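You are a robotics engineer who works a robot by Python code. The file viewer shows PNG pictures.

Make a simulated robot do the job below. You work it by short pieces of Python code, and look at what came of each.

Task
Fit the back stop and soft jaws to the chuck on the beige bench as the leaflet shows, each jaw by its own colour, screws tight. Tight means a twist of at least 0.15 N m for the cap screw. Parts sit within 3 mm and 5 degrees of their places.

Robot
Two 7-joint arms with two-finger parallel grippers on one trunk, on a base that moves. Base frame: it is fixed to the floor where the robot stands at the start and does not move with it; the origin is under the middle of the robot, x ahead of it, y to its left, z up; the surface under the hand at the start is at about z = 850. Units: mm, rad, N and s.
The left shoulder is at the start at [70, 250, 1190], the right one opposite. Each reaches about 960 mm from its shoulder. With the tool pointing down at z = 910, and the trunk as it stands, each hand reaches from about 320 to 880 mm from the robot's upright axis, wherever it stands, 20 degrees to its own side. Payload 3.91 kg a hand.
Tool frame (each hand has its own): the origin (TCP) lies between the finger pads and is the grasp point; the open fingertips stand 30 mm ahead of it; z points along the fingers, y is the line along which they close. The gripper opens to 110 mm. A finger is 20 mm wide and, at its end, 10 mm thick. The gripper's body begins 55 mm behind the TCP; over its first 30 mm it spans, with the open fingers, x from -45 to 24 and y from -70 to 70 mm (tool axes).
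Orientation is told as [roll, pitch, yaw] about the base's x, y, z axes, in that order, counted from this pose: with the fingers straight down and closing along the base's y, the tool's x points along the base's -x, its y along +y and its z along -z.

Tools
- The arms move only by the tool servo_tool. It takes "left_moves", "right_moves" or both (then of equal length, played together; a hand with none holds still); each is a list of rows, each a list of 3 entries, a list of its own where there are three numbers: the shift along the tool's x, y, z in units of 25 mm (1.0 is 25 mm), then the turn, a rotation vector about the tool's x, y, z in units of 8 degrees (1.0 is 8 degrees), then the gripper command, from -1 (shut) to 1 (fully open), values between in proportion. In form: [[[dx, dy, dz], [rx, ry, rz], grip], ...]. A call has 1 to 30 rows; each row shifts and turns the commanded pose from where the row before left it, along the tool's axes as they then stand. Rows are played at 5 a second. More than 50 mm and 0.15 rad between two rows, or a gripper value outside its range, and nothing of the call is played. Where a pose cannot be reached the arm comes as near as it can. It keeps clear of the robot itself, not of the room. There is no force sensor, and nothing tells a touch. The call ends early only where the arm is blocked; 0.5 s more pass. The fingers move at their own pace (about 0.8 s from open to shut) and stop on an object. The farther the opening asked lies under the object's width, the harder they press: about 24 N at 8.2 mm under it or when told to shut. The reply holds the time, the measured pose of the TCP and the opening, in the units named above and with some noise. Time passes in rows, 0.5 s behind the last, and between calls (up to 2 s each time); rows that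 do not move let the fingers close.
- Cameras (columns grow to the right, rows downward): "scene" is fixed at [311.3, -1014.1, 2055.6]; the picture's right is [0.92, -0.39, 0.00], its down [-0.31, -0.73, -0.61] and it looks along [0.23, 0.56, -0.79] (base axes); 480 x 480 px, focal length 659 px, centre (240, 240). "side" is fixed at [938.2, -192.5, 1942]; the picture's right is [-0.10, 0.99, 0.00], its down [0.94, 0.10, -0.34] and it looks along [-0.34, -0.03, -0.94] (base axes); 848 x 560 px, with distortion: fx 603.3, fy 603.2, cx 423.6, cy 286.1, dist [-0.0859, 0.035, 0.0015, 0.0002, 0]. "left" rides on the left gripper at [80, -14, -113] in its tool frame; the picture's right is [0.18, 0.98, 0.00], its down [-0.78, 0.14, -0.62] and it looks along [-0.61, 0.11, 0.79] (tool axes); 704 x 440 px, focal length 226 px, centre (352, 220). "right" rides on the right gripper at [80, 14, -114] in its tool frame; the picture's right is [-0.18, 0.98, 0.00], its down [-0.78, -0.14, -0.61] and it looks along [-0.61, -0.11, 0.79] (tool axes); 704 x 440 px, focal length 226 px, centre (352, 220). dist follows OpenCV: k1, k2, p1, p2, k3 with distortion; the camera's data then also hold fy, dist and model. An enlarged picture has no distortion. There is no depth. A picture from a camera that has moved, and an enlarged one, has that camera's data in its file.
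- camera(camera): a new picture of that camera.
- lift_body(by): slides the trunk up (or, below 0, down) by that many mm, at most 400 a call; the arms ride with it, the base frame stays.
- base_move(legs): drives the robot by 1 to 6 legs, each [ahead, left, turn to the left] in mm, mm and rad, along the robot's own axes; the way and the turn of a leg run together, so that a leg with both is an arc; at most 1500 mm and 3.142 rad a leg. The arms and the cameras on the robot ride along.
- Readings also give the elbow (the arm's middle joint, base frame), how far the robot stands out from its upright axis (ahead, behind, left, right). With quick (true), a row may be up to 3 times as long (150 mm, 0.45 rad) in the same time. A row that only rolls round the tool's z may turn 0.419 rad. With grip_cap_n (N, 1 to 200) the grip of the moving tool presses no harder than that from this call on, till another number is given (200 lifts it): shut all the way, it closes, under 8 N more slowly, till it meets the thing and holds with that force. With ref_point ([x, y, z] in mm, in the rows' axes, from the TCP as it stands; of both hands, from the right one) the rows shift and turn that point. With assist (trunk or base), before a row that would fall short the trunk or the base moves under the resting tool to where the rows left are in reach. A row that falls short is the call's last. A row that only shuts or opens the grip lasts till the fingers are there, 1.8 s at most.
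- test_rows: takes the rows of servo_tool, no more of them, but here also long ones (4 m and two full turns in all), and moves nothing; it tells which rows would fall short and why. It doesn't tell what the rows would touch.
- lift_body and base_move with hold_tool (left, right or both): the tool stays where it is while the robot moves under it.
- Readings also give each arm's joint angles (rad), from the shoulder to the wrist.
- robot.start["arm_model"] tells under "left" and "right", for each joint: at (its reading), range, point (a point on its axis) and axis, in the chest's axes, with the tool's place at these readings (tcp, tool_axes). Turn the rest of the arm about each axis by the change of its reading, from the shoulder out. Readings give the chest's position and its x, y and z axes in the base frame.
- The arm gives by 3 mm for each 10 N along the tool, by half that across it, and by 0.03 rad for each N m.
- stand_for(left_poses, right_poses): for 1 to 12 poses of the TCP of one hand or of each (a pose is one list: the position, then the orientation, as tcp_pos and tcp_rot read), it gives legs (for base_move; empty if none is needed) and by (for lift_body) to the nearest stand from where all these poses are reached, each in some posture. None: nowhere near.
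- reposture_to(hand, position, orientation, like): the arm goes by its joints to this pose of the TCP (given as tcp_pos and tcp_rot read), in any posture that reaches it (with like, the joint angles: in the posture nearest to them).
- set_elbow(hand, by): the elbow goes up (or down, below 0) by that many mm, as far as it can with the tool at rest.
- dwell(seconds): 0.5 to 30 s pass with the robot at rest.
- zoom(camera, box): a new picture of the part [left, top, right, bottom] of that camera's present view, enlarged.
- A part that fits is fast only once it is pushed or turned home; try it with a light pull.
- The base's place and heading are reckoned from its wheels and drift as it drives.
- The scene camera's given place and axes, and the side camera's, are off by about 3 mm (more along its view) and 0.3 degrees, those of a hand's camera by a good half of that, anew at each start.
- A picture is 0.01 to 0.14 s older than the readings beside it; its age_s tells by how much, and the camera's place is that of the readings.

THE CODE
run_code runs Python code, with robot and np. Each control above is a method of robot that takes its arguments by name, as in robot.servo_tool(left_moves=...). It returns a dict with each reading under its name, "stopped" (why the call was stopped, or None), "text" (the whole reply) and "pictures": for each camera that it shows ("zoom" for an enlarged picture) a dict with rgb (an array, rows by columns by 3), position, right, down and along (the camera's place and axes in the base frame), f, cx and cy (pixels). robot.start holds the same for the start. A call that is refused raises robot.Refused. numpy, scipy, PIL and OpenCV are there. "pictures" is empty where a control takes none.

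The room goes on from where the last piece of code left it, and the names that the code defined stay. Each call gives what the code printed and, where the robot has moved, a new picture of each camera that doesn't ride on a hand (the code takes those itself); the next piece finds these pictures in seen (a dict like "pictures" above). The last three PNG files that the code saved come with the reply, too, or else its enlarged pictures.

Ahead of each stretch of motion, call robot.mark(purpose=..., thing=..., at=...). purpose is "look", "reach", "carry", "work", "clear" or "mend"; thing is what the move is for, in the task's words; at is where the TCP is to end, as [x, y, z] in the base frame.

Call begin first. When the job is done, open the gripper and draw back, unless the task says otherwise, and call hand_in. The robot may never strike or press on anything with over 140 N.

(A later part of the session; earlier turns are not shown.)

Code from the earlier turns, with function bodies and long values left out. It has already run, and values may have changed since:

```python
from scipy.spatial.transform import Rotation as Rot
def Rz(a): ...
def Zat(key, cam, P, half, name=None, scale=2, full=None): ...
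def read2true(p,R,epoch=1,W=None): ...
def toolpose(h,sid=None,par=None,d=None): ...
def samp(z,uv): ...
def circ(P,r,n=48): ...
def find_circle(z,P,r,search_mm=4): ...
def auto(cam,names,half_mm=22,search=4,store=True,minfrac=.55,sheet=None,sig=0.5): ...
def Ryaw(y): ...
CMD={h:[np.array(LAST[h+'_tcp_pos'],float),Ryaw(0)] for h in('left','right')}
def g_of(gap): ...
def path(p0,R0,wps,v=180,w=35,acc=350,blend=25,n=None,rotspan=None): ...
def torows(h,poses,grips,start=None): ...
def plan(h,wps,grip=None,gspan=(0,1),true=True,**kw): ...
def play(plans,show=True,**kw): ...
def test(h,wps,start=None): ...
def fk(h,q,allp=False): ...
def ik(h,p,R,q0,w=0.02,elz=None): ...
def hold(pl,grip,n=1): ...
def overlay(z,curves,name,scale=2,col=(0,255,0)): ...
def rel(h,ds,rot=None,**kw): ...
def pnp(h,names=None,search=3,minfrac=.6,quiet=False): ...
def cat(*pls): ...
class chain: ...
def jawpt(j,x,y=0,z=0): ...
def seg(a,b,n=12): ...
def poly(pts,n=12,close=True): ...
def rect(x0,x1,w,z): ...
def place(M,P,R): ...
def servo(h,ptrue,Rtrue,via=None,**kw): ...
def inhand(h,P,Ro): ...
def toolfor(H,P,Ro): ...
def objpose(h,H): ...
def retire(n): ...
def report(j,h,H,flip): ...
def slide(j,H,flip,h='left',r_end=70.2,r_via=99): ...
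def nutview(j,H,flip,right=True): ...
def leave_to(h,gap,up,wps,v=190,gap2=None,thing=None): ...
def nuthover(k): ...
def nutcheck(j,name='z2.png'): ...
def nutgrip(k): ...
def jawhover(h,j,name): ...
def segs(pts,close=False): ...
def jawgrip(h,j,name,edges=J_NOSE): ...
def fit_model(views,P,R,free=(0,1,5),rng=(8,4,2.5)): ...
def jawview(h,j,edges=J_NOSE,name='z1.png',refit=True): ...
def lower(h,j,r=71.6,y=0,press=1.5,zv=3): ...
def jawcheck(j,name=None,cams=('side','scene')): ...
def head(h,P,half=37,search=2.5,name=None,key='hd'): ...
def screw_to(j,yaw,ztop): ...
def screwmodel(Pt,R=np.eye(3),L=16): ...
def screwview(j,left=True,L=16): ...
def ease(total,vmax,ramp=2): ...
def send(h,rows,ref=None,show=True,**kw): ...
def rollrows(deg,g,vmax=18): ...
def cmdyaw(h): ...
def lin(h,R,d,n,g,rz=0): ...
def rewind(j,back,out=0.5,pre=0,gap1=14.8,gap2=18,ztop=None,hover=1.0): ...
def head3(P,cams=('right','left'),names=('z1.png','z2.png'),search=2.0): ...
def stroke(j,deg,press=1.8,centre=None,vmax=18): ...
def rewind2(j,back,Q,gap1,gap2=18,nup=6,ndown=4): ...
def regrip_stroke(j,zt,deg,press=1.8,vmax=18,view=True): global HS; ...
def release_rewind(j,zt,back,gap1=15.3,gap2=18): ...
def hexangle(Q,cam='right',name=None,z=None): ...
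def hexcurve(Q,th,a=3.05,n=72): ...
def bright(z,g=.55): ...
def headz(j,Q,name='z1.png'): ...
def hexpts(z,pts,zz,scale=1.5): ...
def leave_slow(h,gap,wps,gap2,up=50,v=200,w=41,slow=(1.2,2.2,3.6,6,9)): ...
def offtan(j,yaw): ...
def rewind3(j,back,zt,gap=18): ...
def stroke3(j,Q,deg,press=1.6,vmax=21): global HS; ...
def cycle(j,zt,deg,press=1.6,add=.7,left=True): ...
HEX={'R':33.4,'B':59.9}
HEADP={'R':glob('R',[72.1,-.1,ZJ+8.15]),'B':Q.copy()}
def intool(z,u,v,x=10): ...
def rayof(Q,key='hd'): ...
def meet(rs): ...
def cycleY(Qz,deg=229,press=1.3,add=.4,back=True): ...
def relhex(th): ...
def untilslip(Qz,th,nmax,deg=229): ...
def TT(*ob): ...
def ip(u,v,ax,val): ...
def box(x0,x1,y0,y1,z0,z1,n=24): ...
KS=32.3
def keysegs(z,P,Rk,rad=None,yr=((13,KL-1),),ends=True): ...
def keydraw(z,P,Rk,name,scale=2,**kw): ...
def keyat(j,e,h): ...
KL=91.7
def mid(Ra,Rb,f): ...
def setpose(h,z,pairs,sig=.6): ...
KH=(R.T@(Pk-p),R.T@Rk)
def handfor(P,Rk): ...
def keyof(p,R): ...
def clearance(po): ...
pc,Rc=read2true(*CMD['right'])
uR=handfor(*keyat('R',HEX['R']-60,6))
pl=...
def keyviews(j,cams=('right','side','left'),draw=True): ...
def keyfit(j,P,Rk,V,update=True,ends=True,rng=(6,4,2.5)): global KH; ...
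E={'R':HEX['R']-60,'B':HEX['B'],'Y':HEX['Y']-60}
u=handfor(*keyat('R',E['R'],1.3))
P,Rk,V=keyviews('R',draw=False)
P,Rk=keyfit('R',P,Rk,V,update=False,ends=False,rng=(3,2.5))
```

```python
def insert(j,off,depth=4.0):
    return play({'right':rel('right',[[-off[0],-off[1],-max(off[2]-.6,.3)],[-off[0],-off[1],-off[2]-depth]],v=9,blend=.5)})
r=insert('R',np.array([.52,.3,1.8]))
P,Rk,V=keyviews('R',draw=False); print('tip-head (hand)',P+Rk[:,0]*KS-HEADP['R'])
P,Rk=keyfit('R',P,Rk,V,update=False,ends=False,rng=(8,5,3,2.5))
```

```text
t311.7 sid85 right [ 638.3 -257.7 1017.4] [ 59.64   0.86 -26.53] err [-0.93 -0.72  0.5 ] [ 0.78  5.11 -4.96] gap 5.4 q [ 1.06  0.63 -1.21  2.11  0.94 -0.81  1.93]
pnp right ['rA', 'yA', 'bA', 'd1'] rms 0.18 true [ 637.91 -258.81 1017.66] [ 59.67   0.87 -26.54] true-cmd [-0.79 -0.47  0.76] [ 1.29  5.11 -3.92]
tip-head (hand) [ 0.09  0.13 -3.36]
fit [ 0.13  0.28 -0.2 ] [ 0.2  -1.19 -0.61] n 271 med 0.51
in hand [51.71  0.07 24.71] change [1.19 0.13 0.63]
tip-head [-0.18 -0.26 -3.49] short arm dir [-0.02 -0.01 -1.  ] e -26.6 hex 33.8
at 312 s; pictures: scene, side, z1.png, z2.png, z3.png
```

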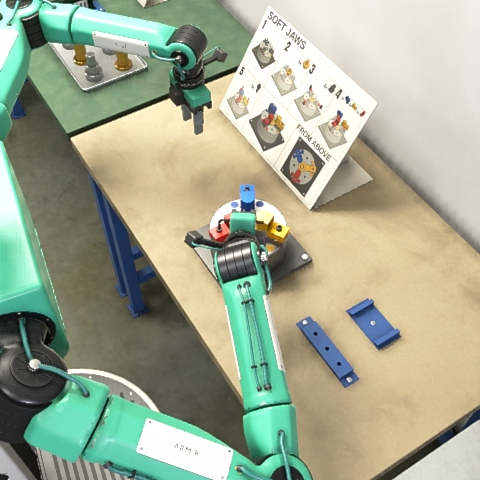

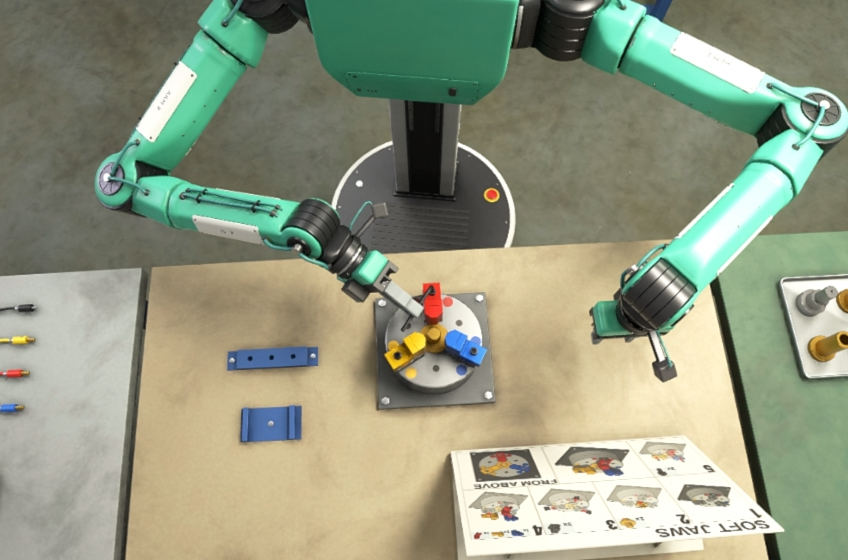

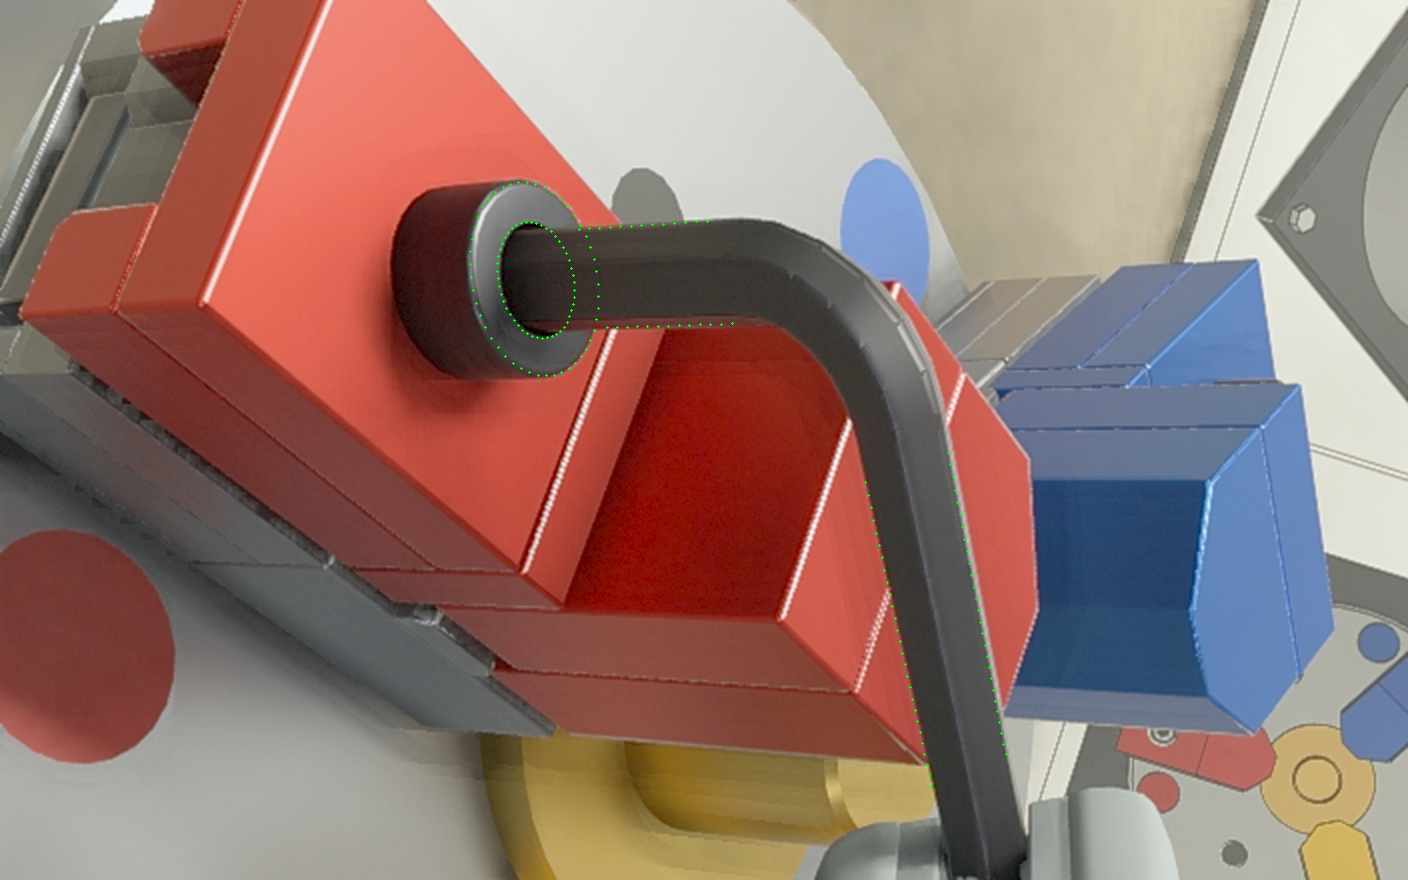

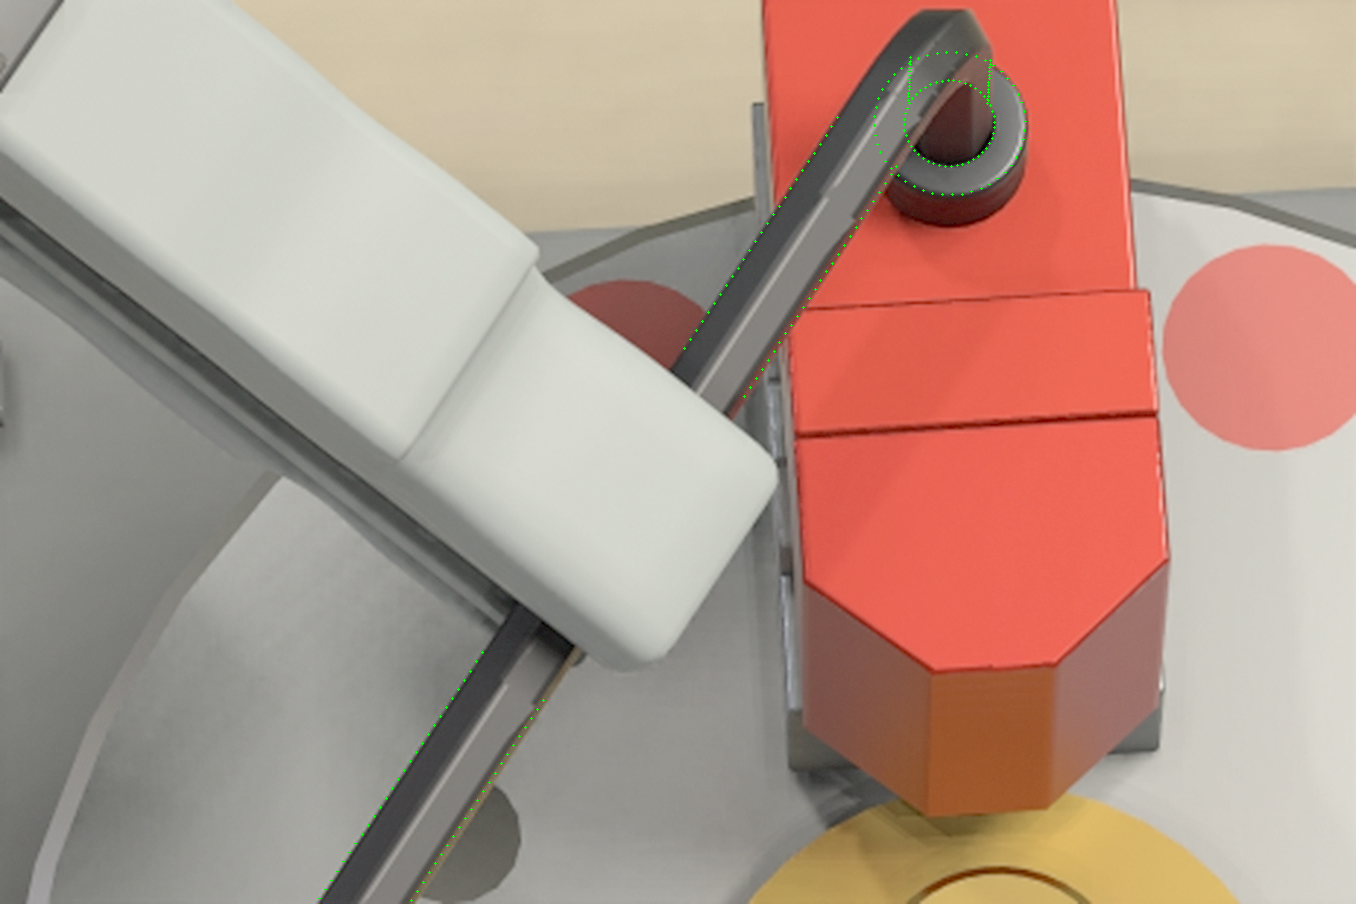

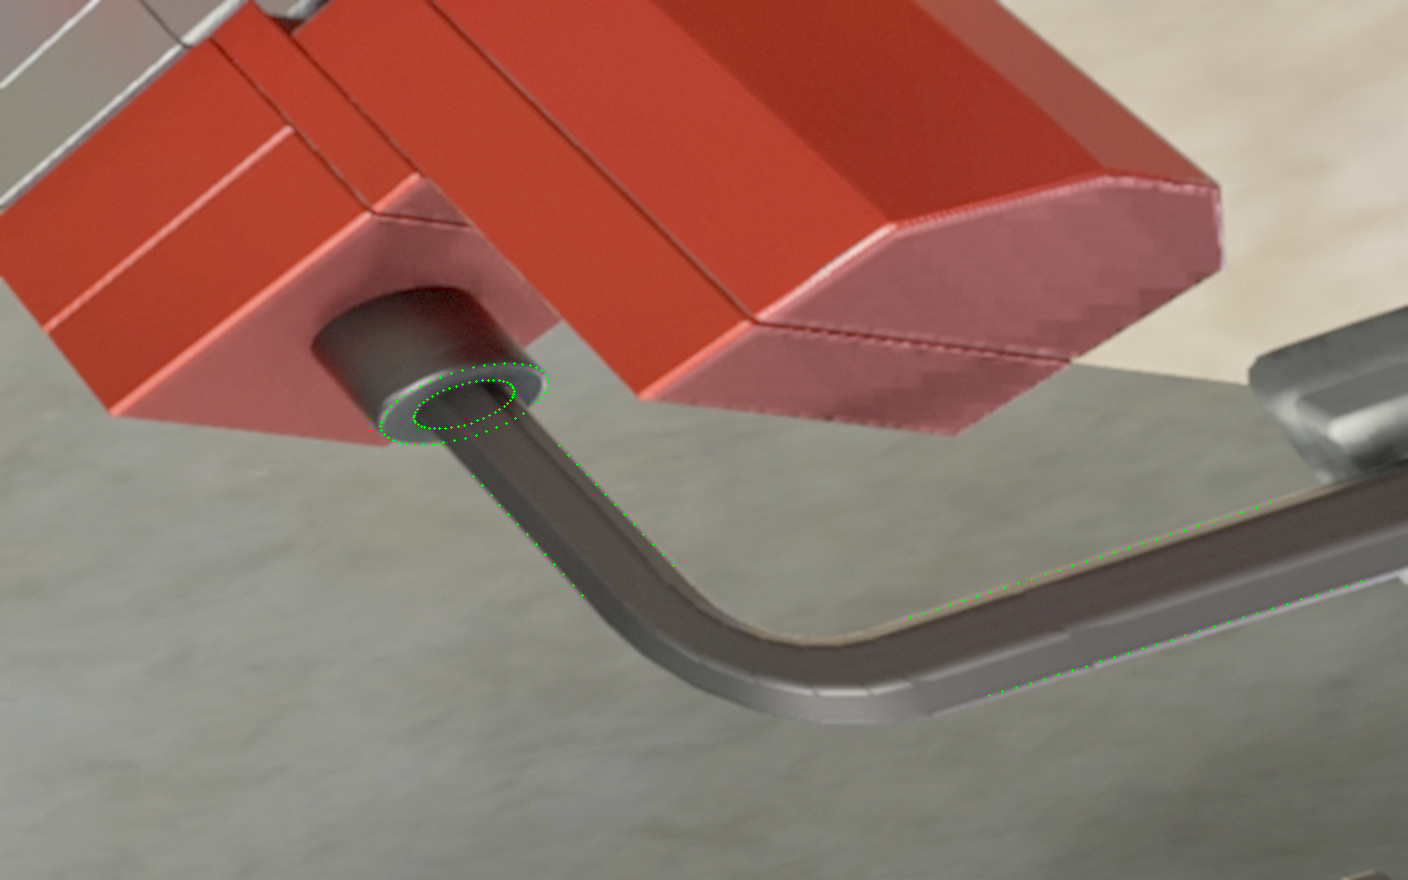

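```python
def keyturn(j,deg,down=0,w=9,shift=None):
    p,R=toolpose('right'); pc,Rc=CMD['right']; c=pc+(HEADP[j]-p) if j not in PIV else PIV[j]; PIV[j]=c
    n=max(2,int(np.ceil(abs(deg)/w/.2))); f=np.cumsum(np.sin(np.pi*(np.arange(n)+.5)/n)+.35); f/=f[-1]; po=[]
    sh=np.zeros(3) if shift is None else np.asarray(shift,float)
    for k,x in enumerate(f):
        Q_=Rz(-deg*x); po.append((c+Q_@(pc-c)+(np.array([0,0,-down])+sh)*min(1,(k+1)/2),Q_@Rc))
    PIV[j]=c+sh
    return play({'right':(po,[-1]*n)})
def keystate(j,cams=('right','side','left')):
    P,Rk,V=keyviews(j,cams,draw=False); p,R=toolpose('right'); pc,Rc=read2true(*CMD['right']); P0=P
    P,Rk=keyfit(j,P,Rk,V,update=False,ends=False,rng=(10,6,3,2.5))
    ee=Rk[:,1].copy(); ee[2]=0; tang=np.cross([0,0,1],ee)
    lag=p-pc-LAG0[0]; rz=(Rot.from_matrix(R@Rc.T).as_rotvec()-LAG0[1])*1000
    eh=(R@KH[1])[:,1]
    print('LAG back %.2f along %.2f up %.2f  rot'%(lag@tang,lag@ee,lag[2]),np.round(rz,1),'e hand %.1f'%np.degrees(np.arctan2(eh[1],eh[0]))); return P,Rk
def setlag():
    global LAG0
    p,R=toolpose('right'); pc,Rc=read2true(*CMD['right']); LAG0=(p-pc,Rot.from_matrix(R@Rc.T).as_rotvec())
PIV={}; setlag(); KH0=KH
robot.mark(purpose='work',thing='cap screw of the red jaw, with the hex key',at=handfor(*keyat('R',E['R']-18,-4.3))[0].tolist())
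r=keyturn('R',12,down=.8)
P,Rk=keystate('R')
```

```text
t313.6 sid86 right [ 630.  -263.7 1017.9] [ 59.76   0.4  -38.16] err [0.37 0.15 1.8 ] [-1.56 -2.68  1.45] gap 5.4 q [ 0.98  0.59 -1.17  2.21  0.62 -0.99  2.21]
pnp right ['rA', 'yA', 'bA', 'd1', 'd2'] rms 0.32 true [ 628.49 -264.87 1017.21] [ 59.81   0.42 -38.25] true-cmd [-0.59  0.33  1.11] [-0.68 -3.04  1.09]
fit [0.22 0.28 0.29] [-0.56 -1.01 -0.5 ] n 263 med 0.68
in hand [51.7  -0.26 24.34] change [1.02 0.72 0.15]
tip-head [-0.13 -0.03 -4.39] short arm dir [-0.01 -0.01 -1.  ] e -37.6 hex 33.8
LAG back 0.75 along -0.33 up 0.36  rot [-2.  -8.2  5. ] e hand -38.1
at 314 s; pictures: scene, side, z1.png, z2.png, z3.png
```

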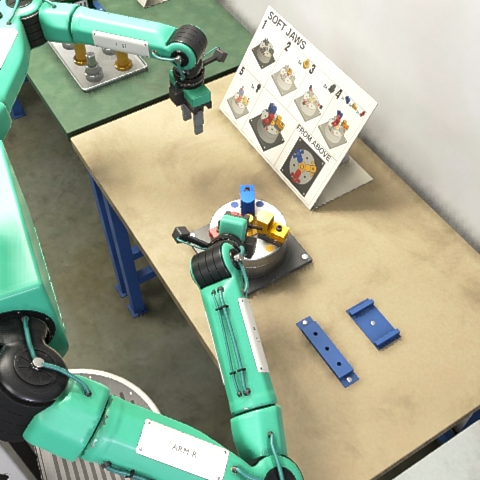

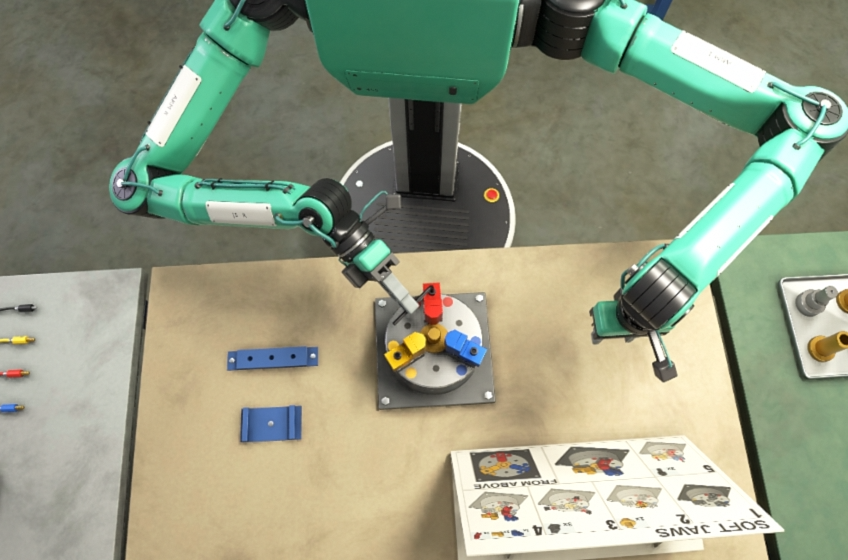

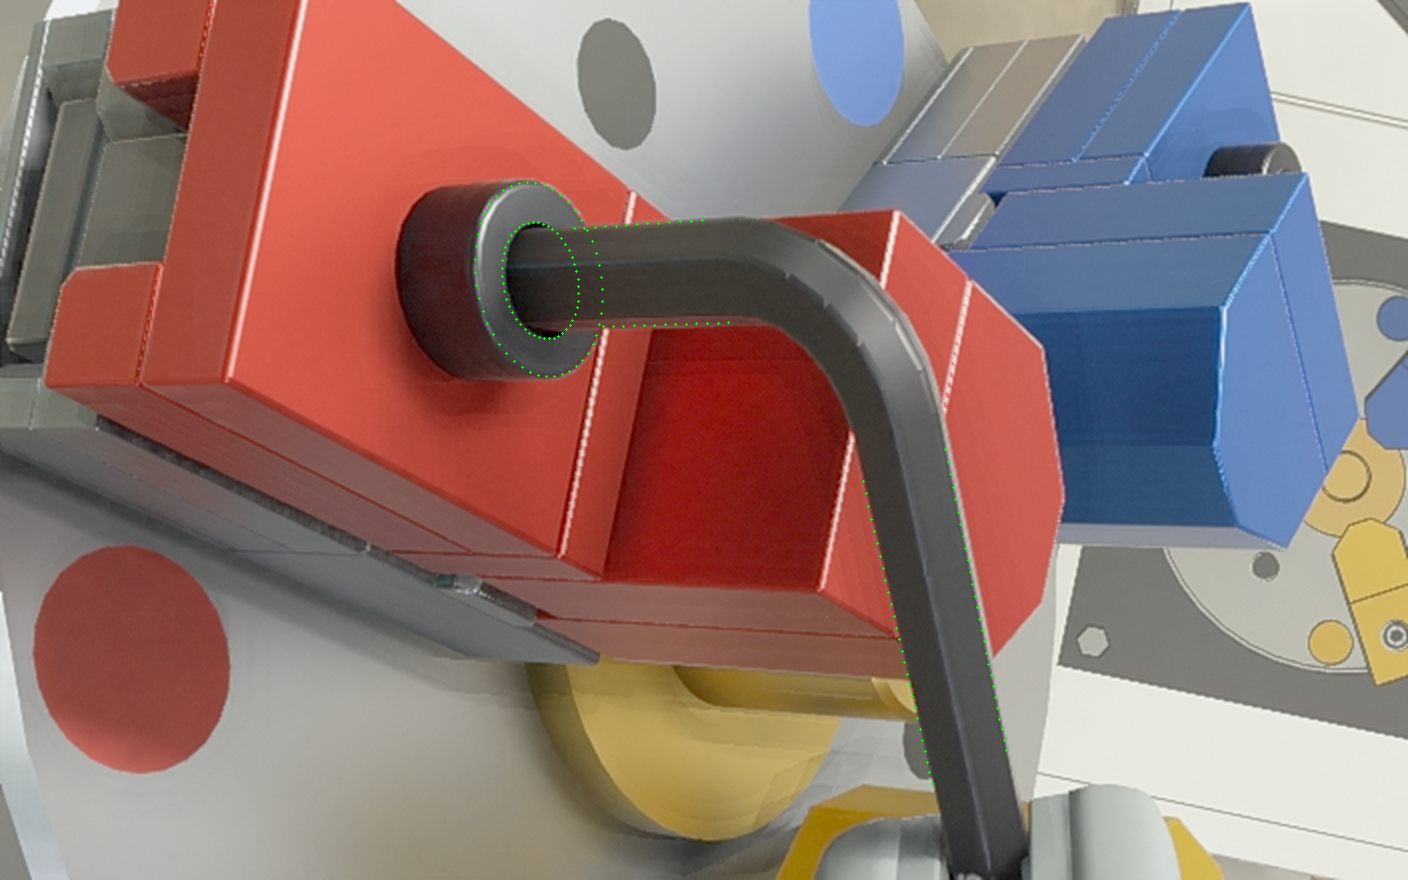

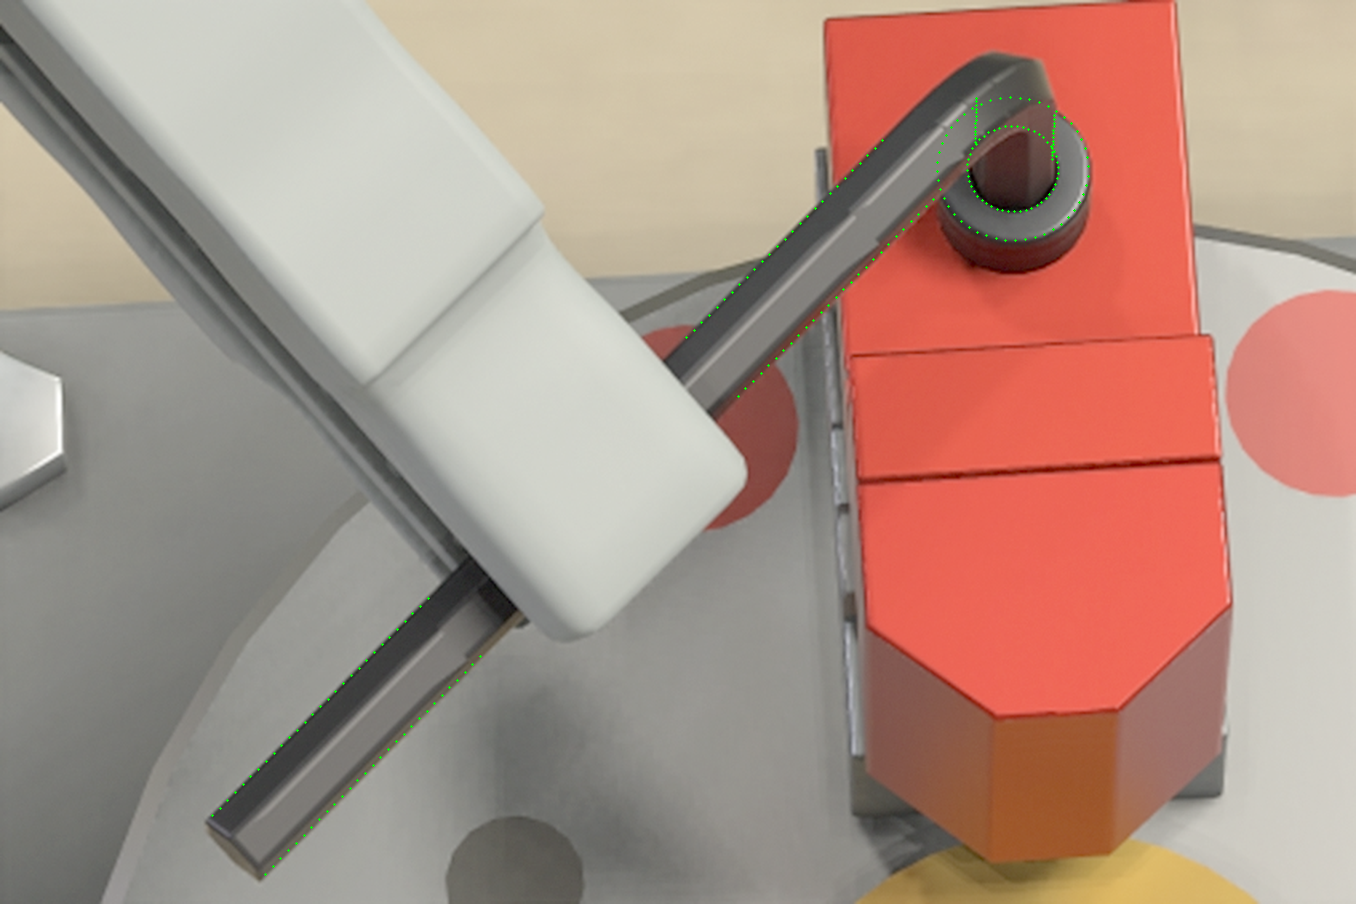

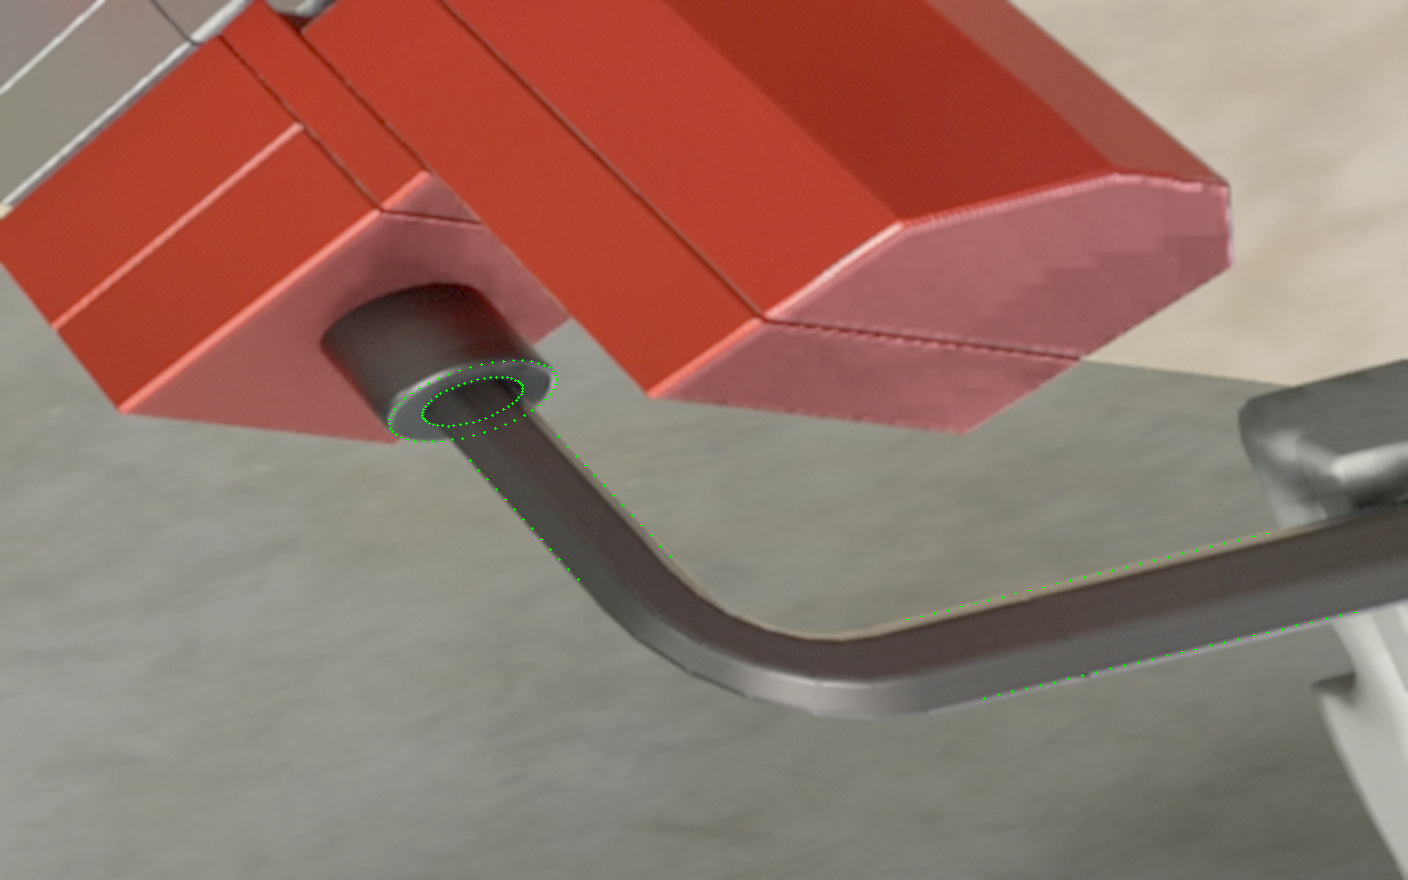

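```python
r=keyturn('R',5)
P,Rk=keystate('R')
```

```text
t314.6 sid87 right [ 624.5 -264.3 1017.5] [ 59.82   0.57 -43.32] err [-0.74  1.79  1.4 ] [ 0.99 -1.04 -1.29] gap 5.4 q [ 0.95  0.57 -1.15  2.24  0.52 -1.08  2.3 ]
pnp right ['rA', 'yA', 'bA', 'd1', 'd2'] rms 0.36 true [ 624.26 -267.17 1017.03] [ 59.85   0.61 -43.32] true-cmd [-0.43  0.27  0.93] [ 1.82 -1.   -0.02]
fit [0.28 0.2  0.41] [-0.72 -1.27 -0.42] n 283 med 0.67
in hand [51.78 -0.37 24.26] change [1.28 0.82 0.  ]
tip-head [-0.29 -0.08 -4.45] short arm dir [-0.02 -0.01 -1.  ] e -42.5 hex 33.8
LAG back 0.78 along -0.23 up 0.17  rot [ 0.5 -6.1  3.9] e hand -43.2
at 315 s; pictures: scene, side, z1.png, z2.png, z3.png
```

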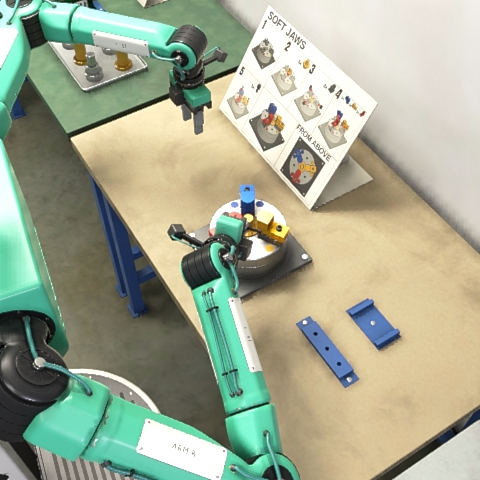

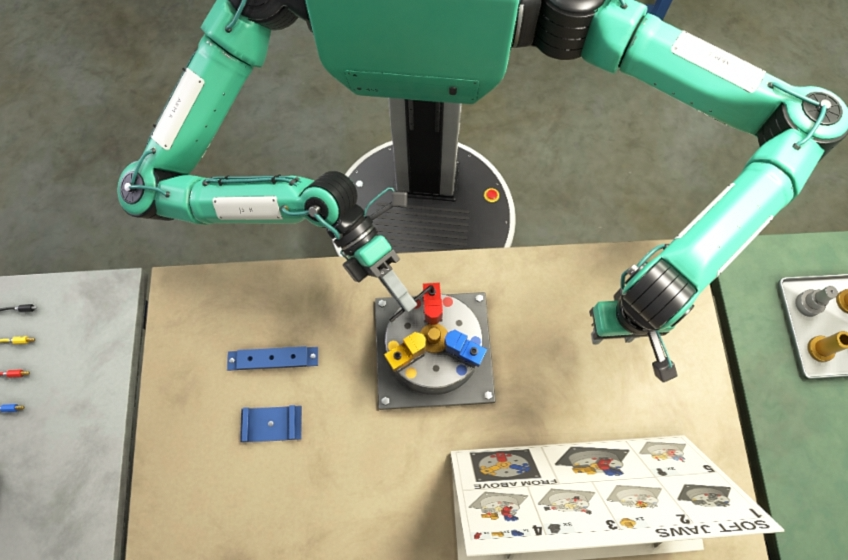

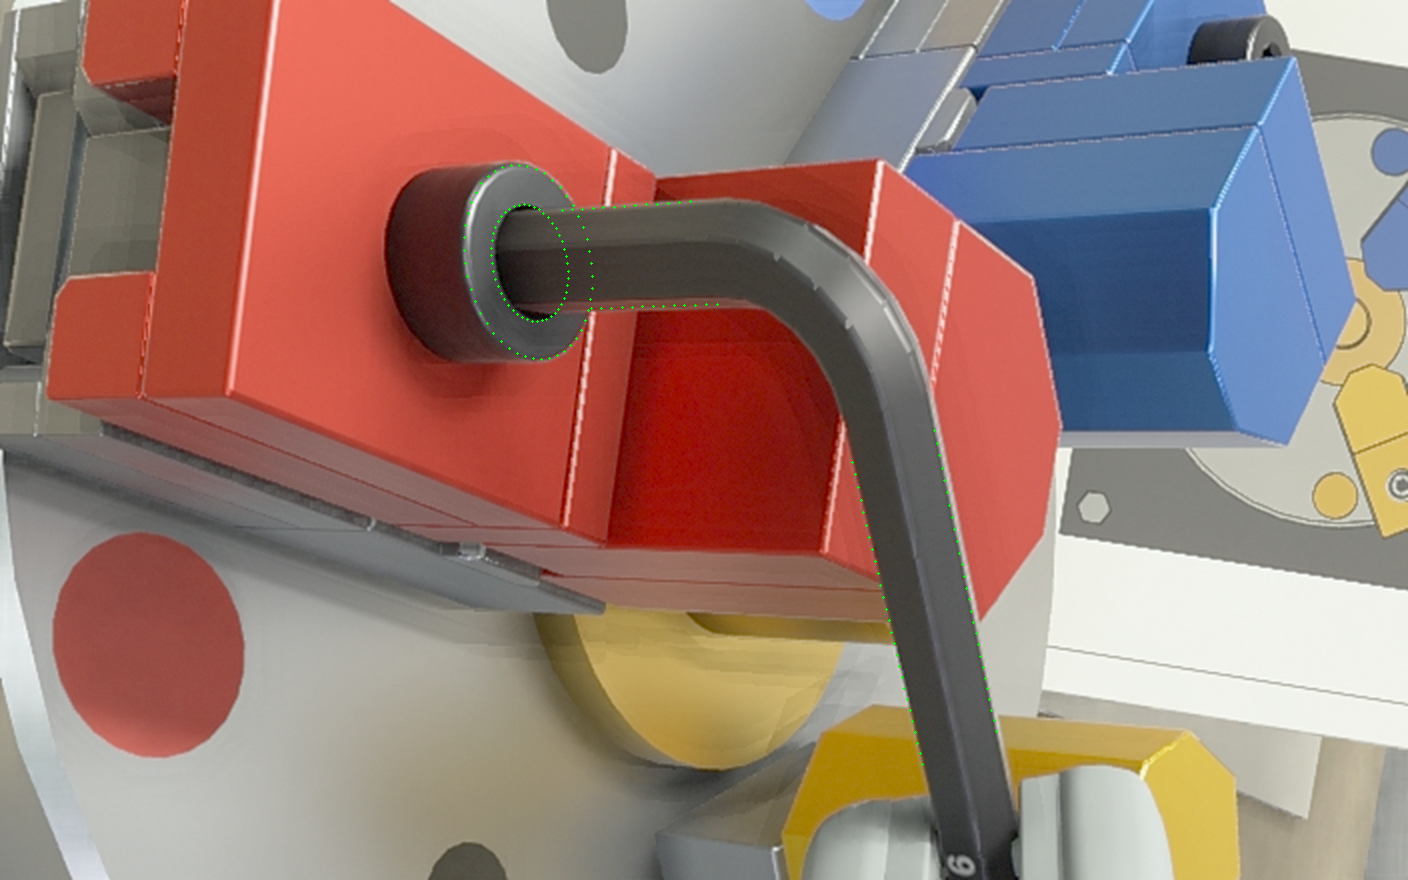

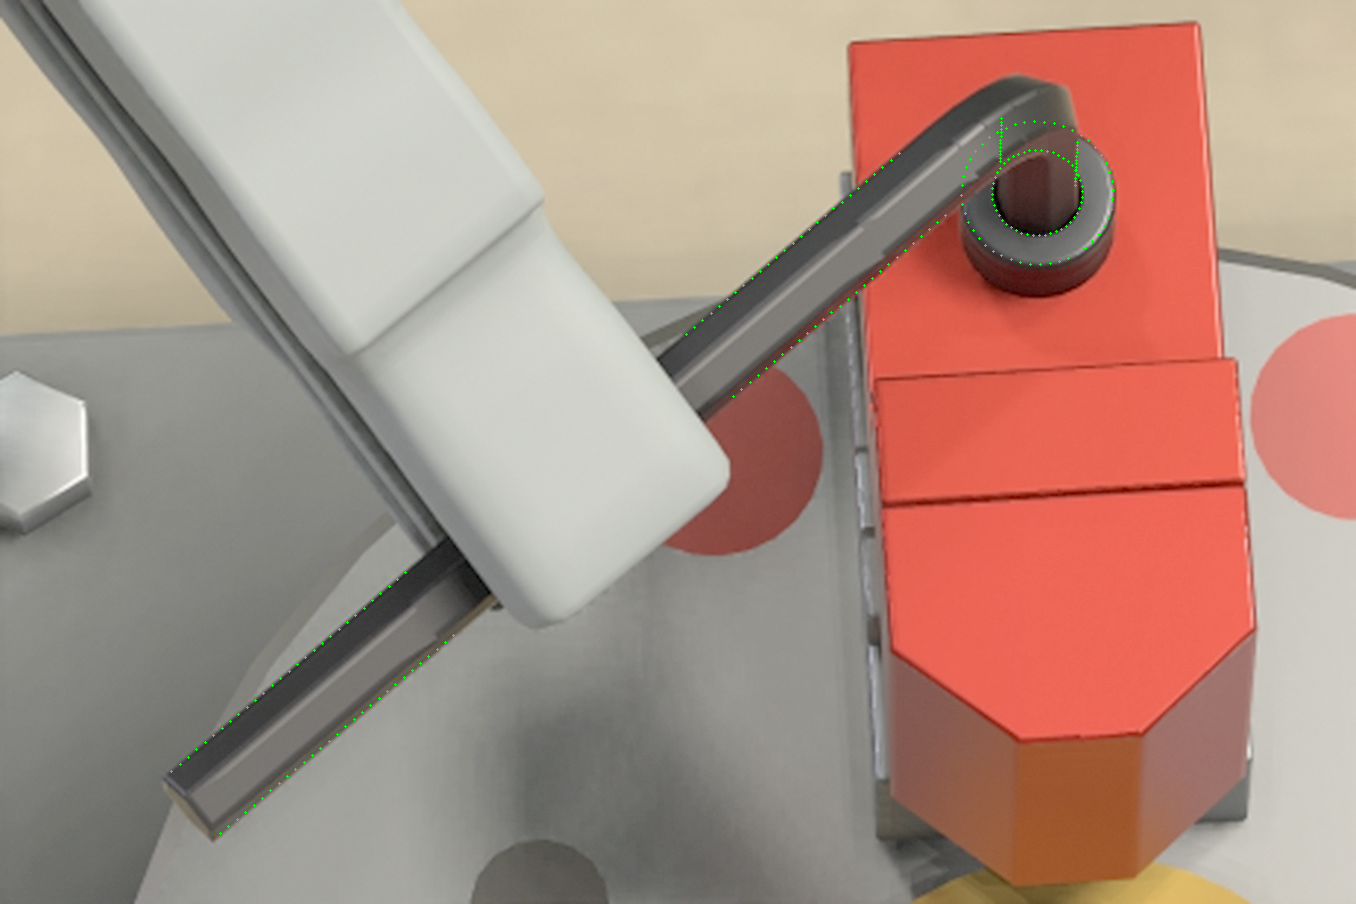

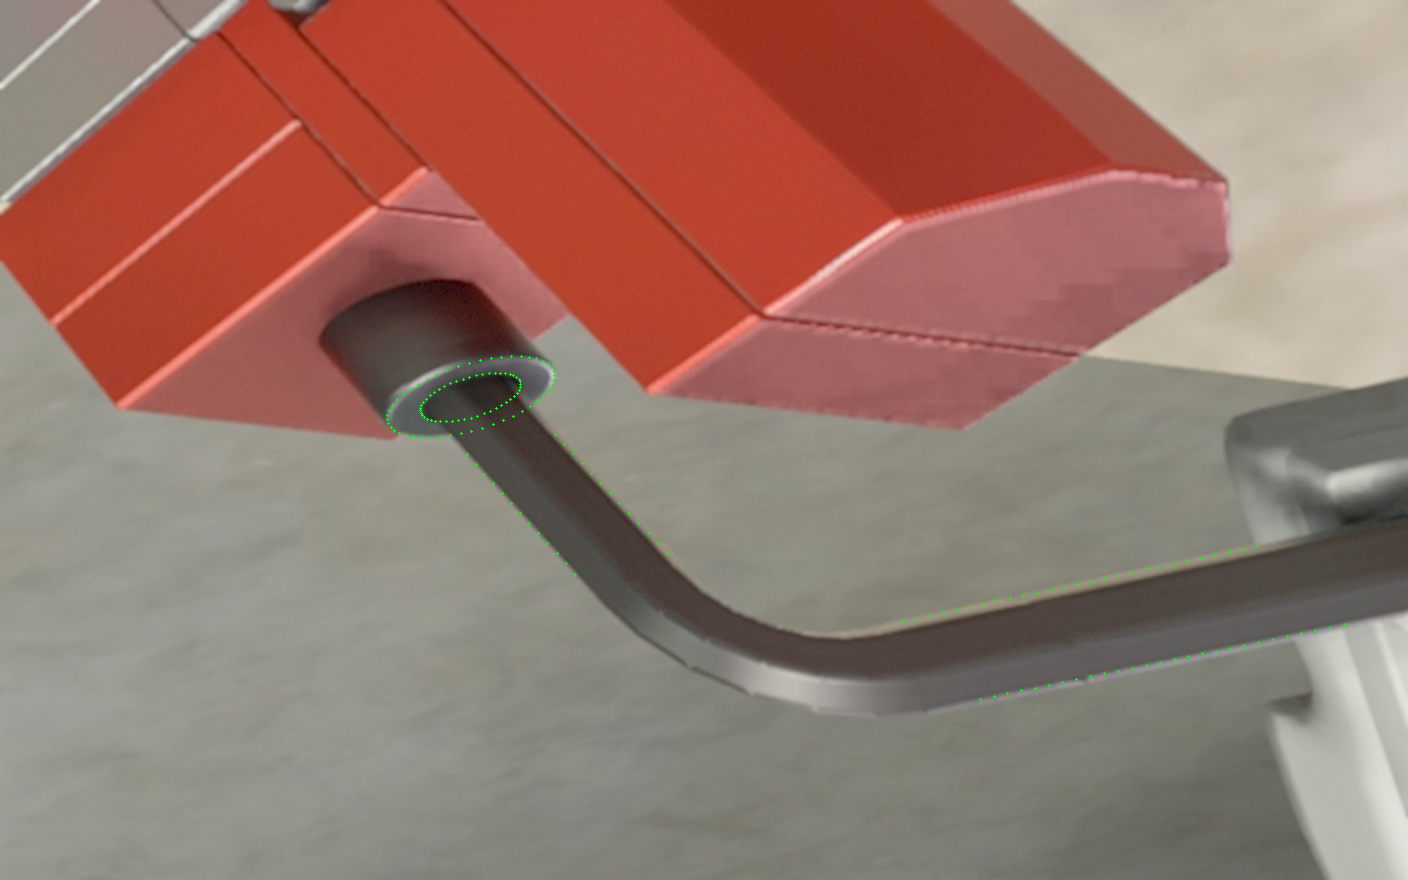

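```python
r=keyturn('R',8)
P,Rk=keystate('R')
```

```text
t315.8 sid88 right [ 617.3 -268.2 1017.9] [ 59.82   0.52 -51.22] err [-0.56  0.66  1.8 ] [ 0.06 -1.79  0.34] gap 5.4 q [ 0.91  0.52 -1.15  2.28  0.38 -1.24  2.42]
pnp right ['rA', 'rB', 'yA', 'bA', 'd1', 'd2'] rms 0.46 true [ 617.16 -269.98 1017.06] [ 59.88   0.51 -51.17] true-cmd [-0.15  0.22  0.96] [ 0.73 -2.71  2.51]
fit [0.33 0.08 0.5 ] [-0.72 -0.53 -0.23] n 269 med 0.42
in hand [51.9  -0.46 24.22] change [ 0.54  0.73 -0.17]
tip-head [ 0.07  0.12 -4.55] short arm dir [-0.01  0.   -1.  ] e -50.3 hex 33.8
LAG back 0.93 along -0.12 up 0.20  rot [-0.6 -7.8  6.4] e hand -51.0
at 316 s; pictures: scene, side, z1.png, z2.png, z3.png
```

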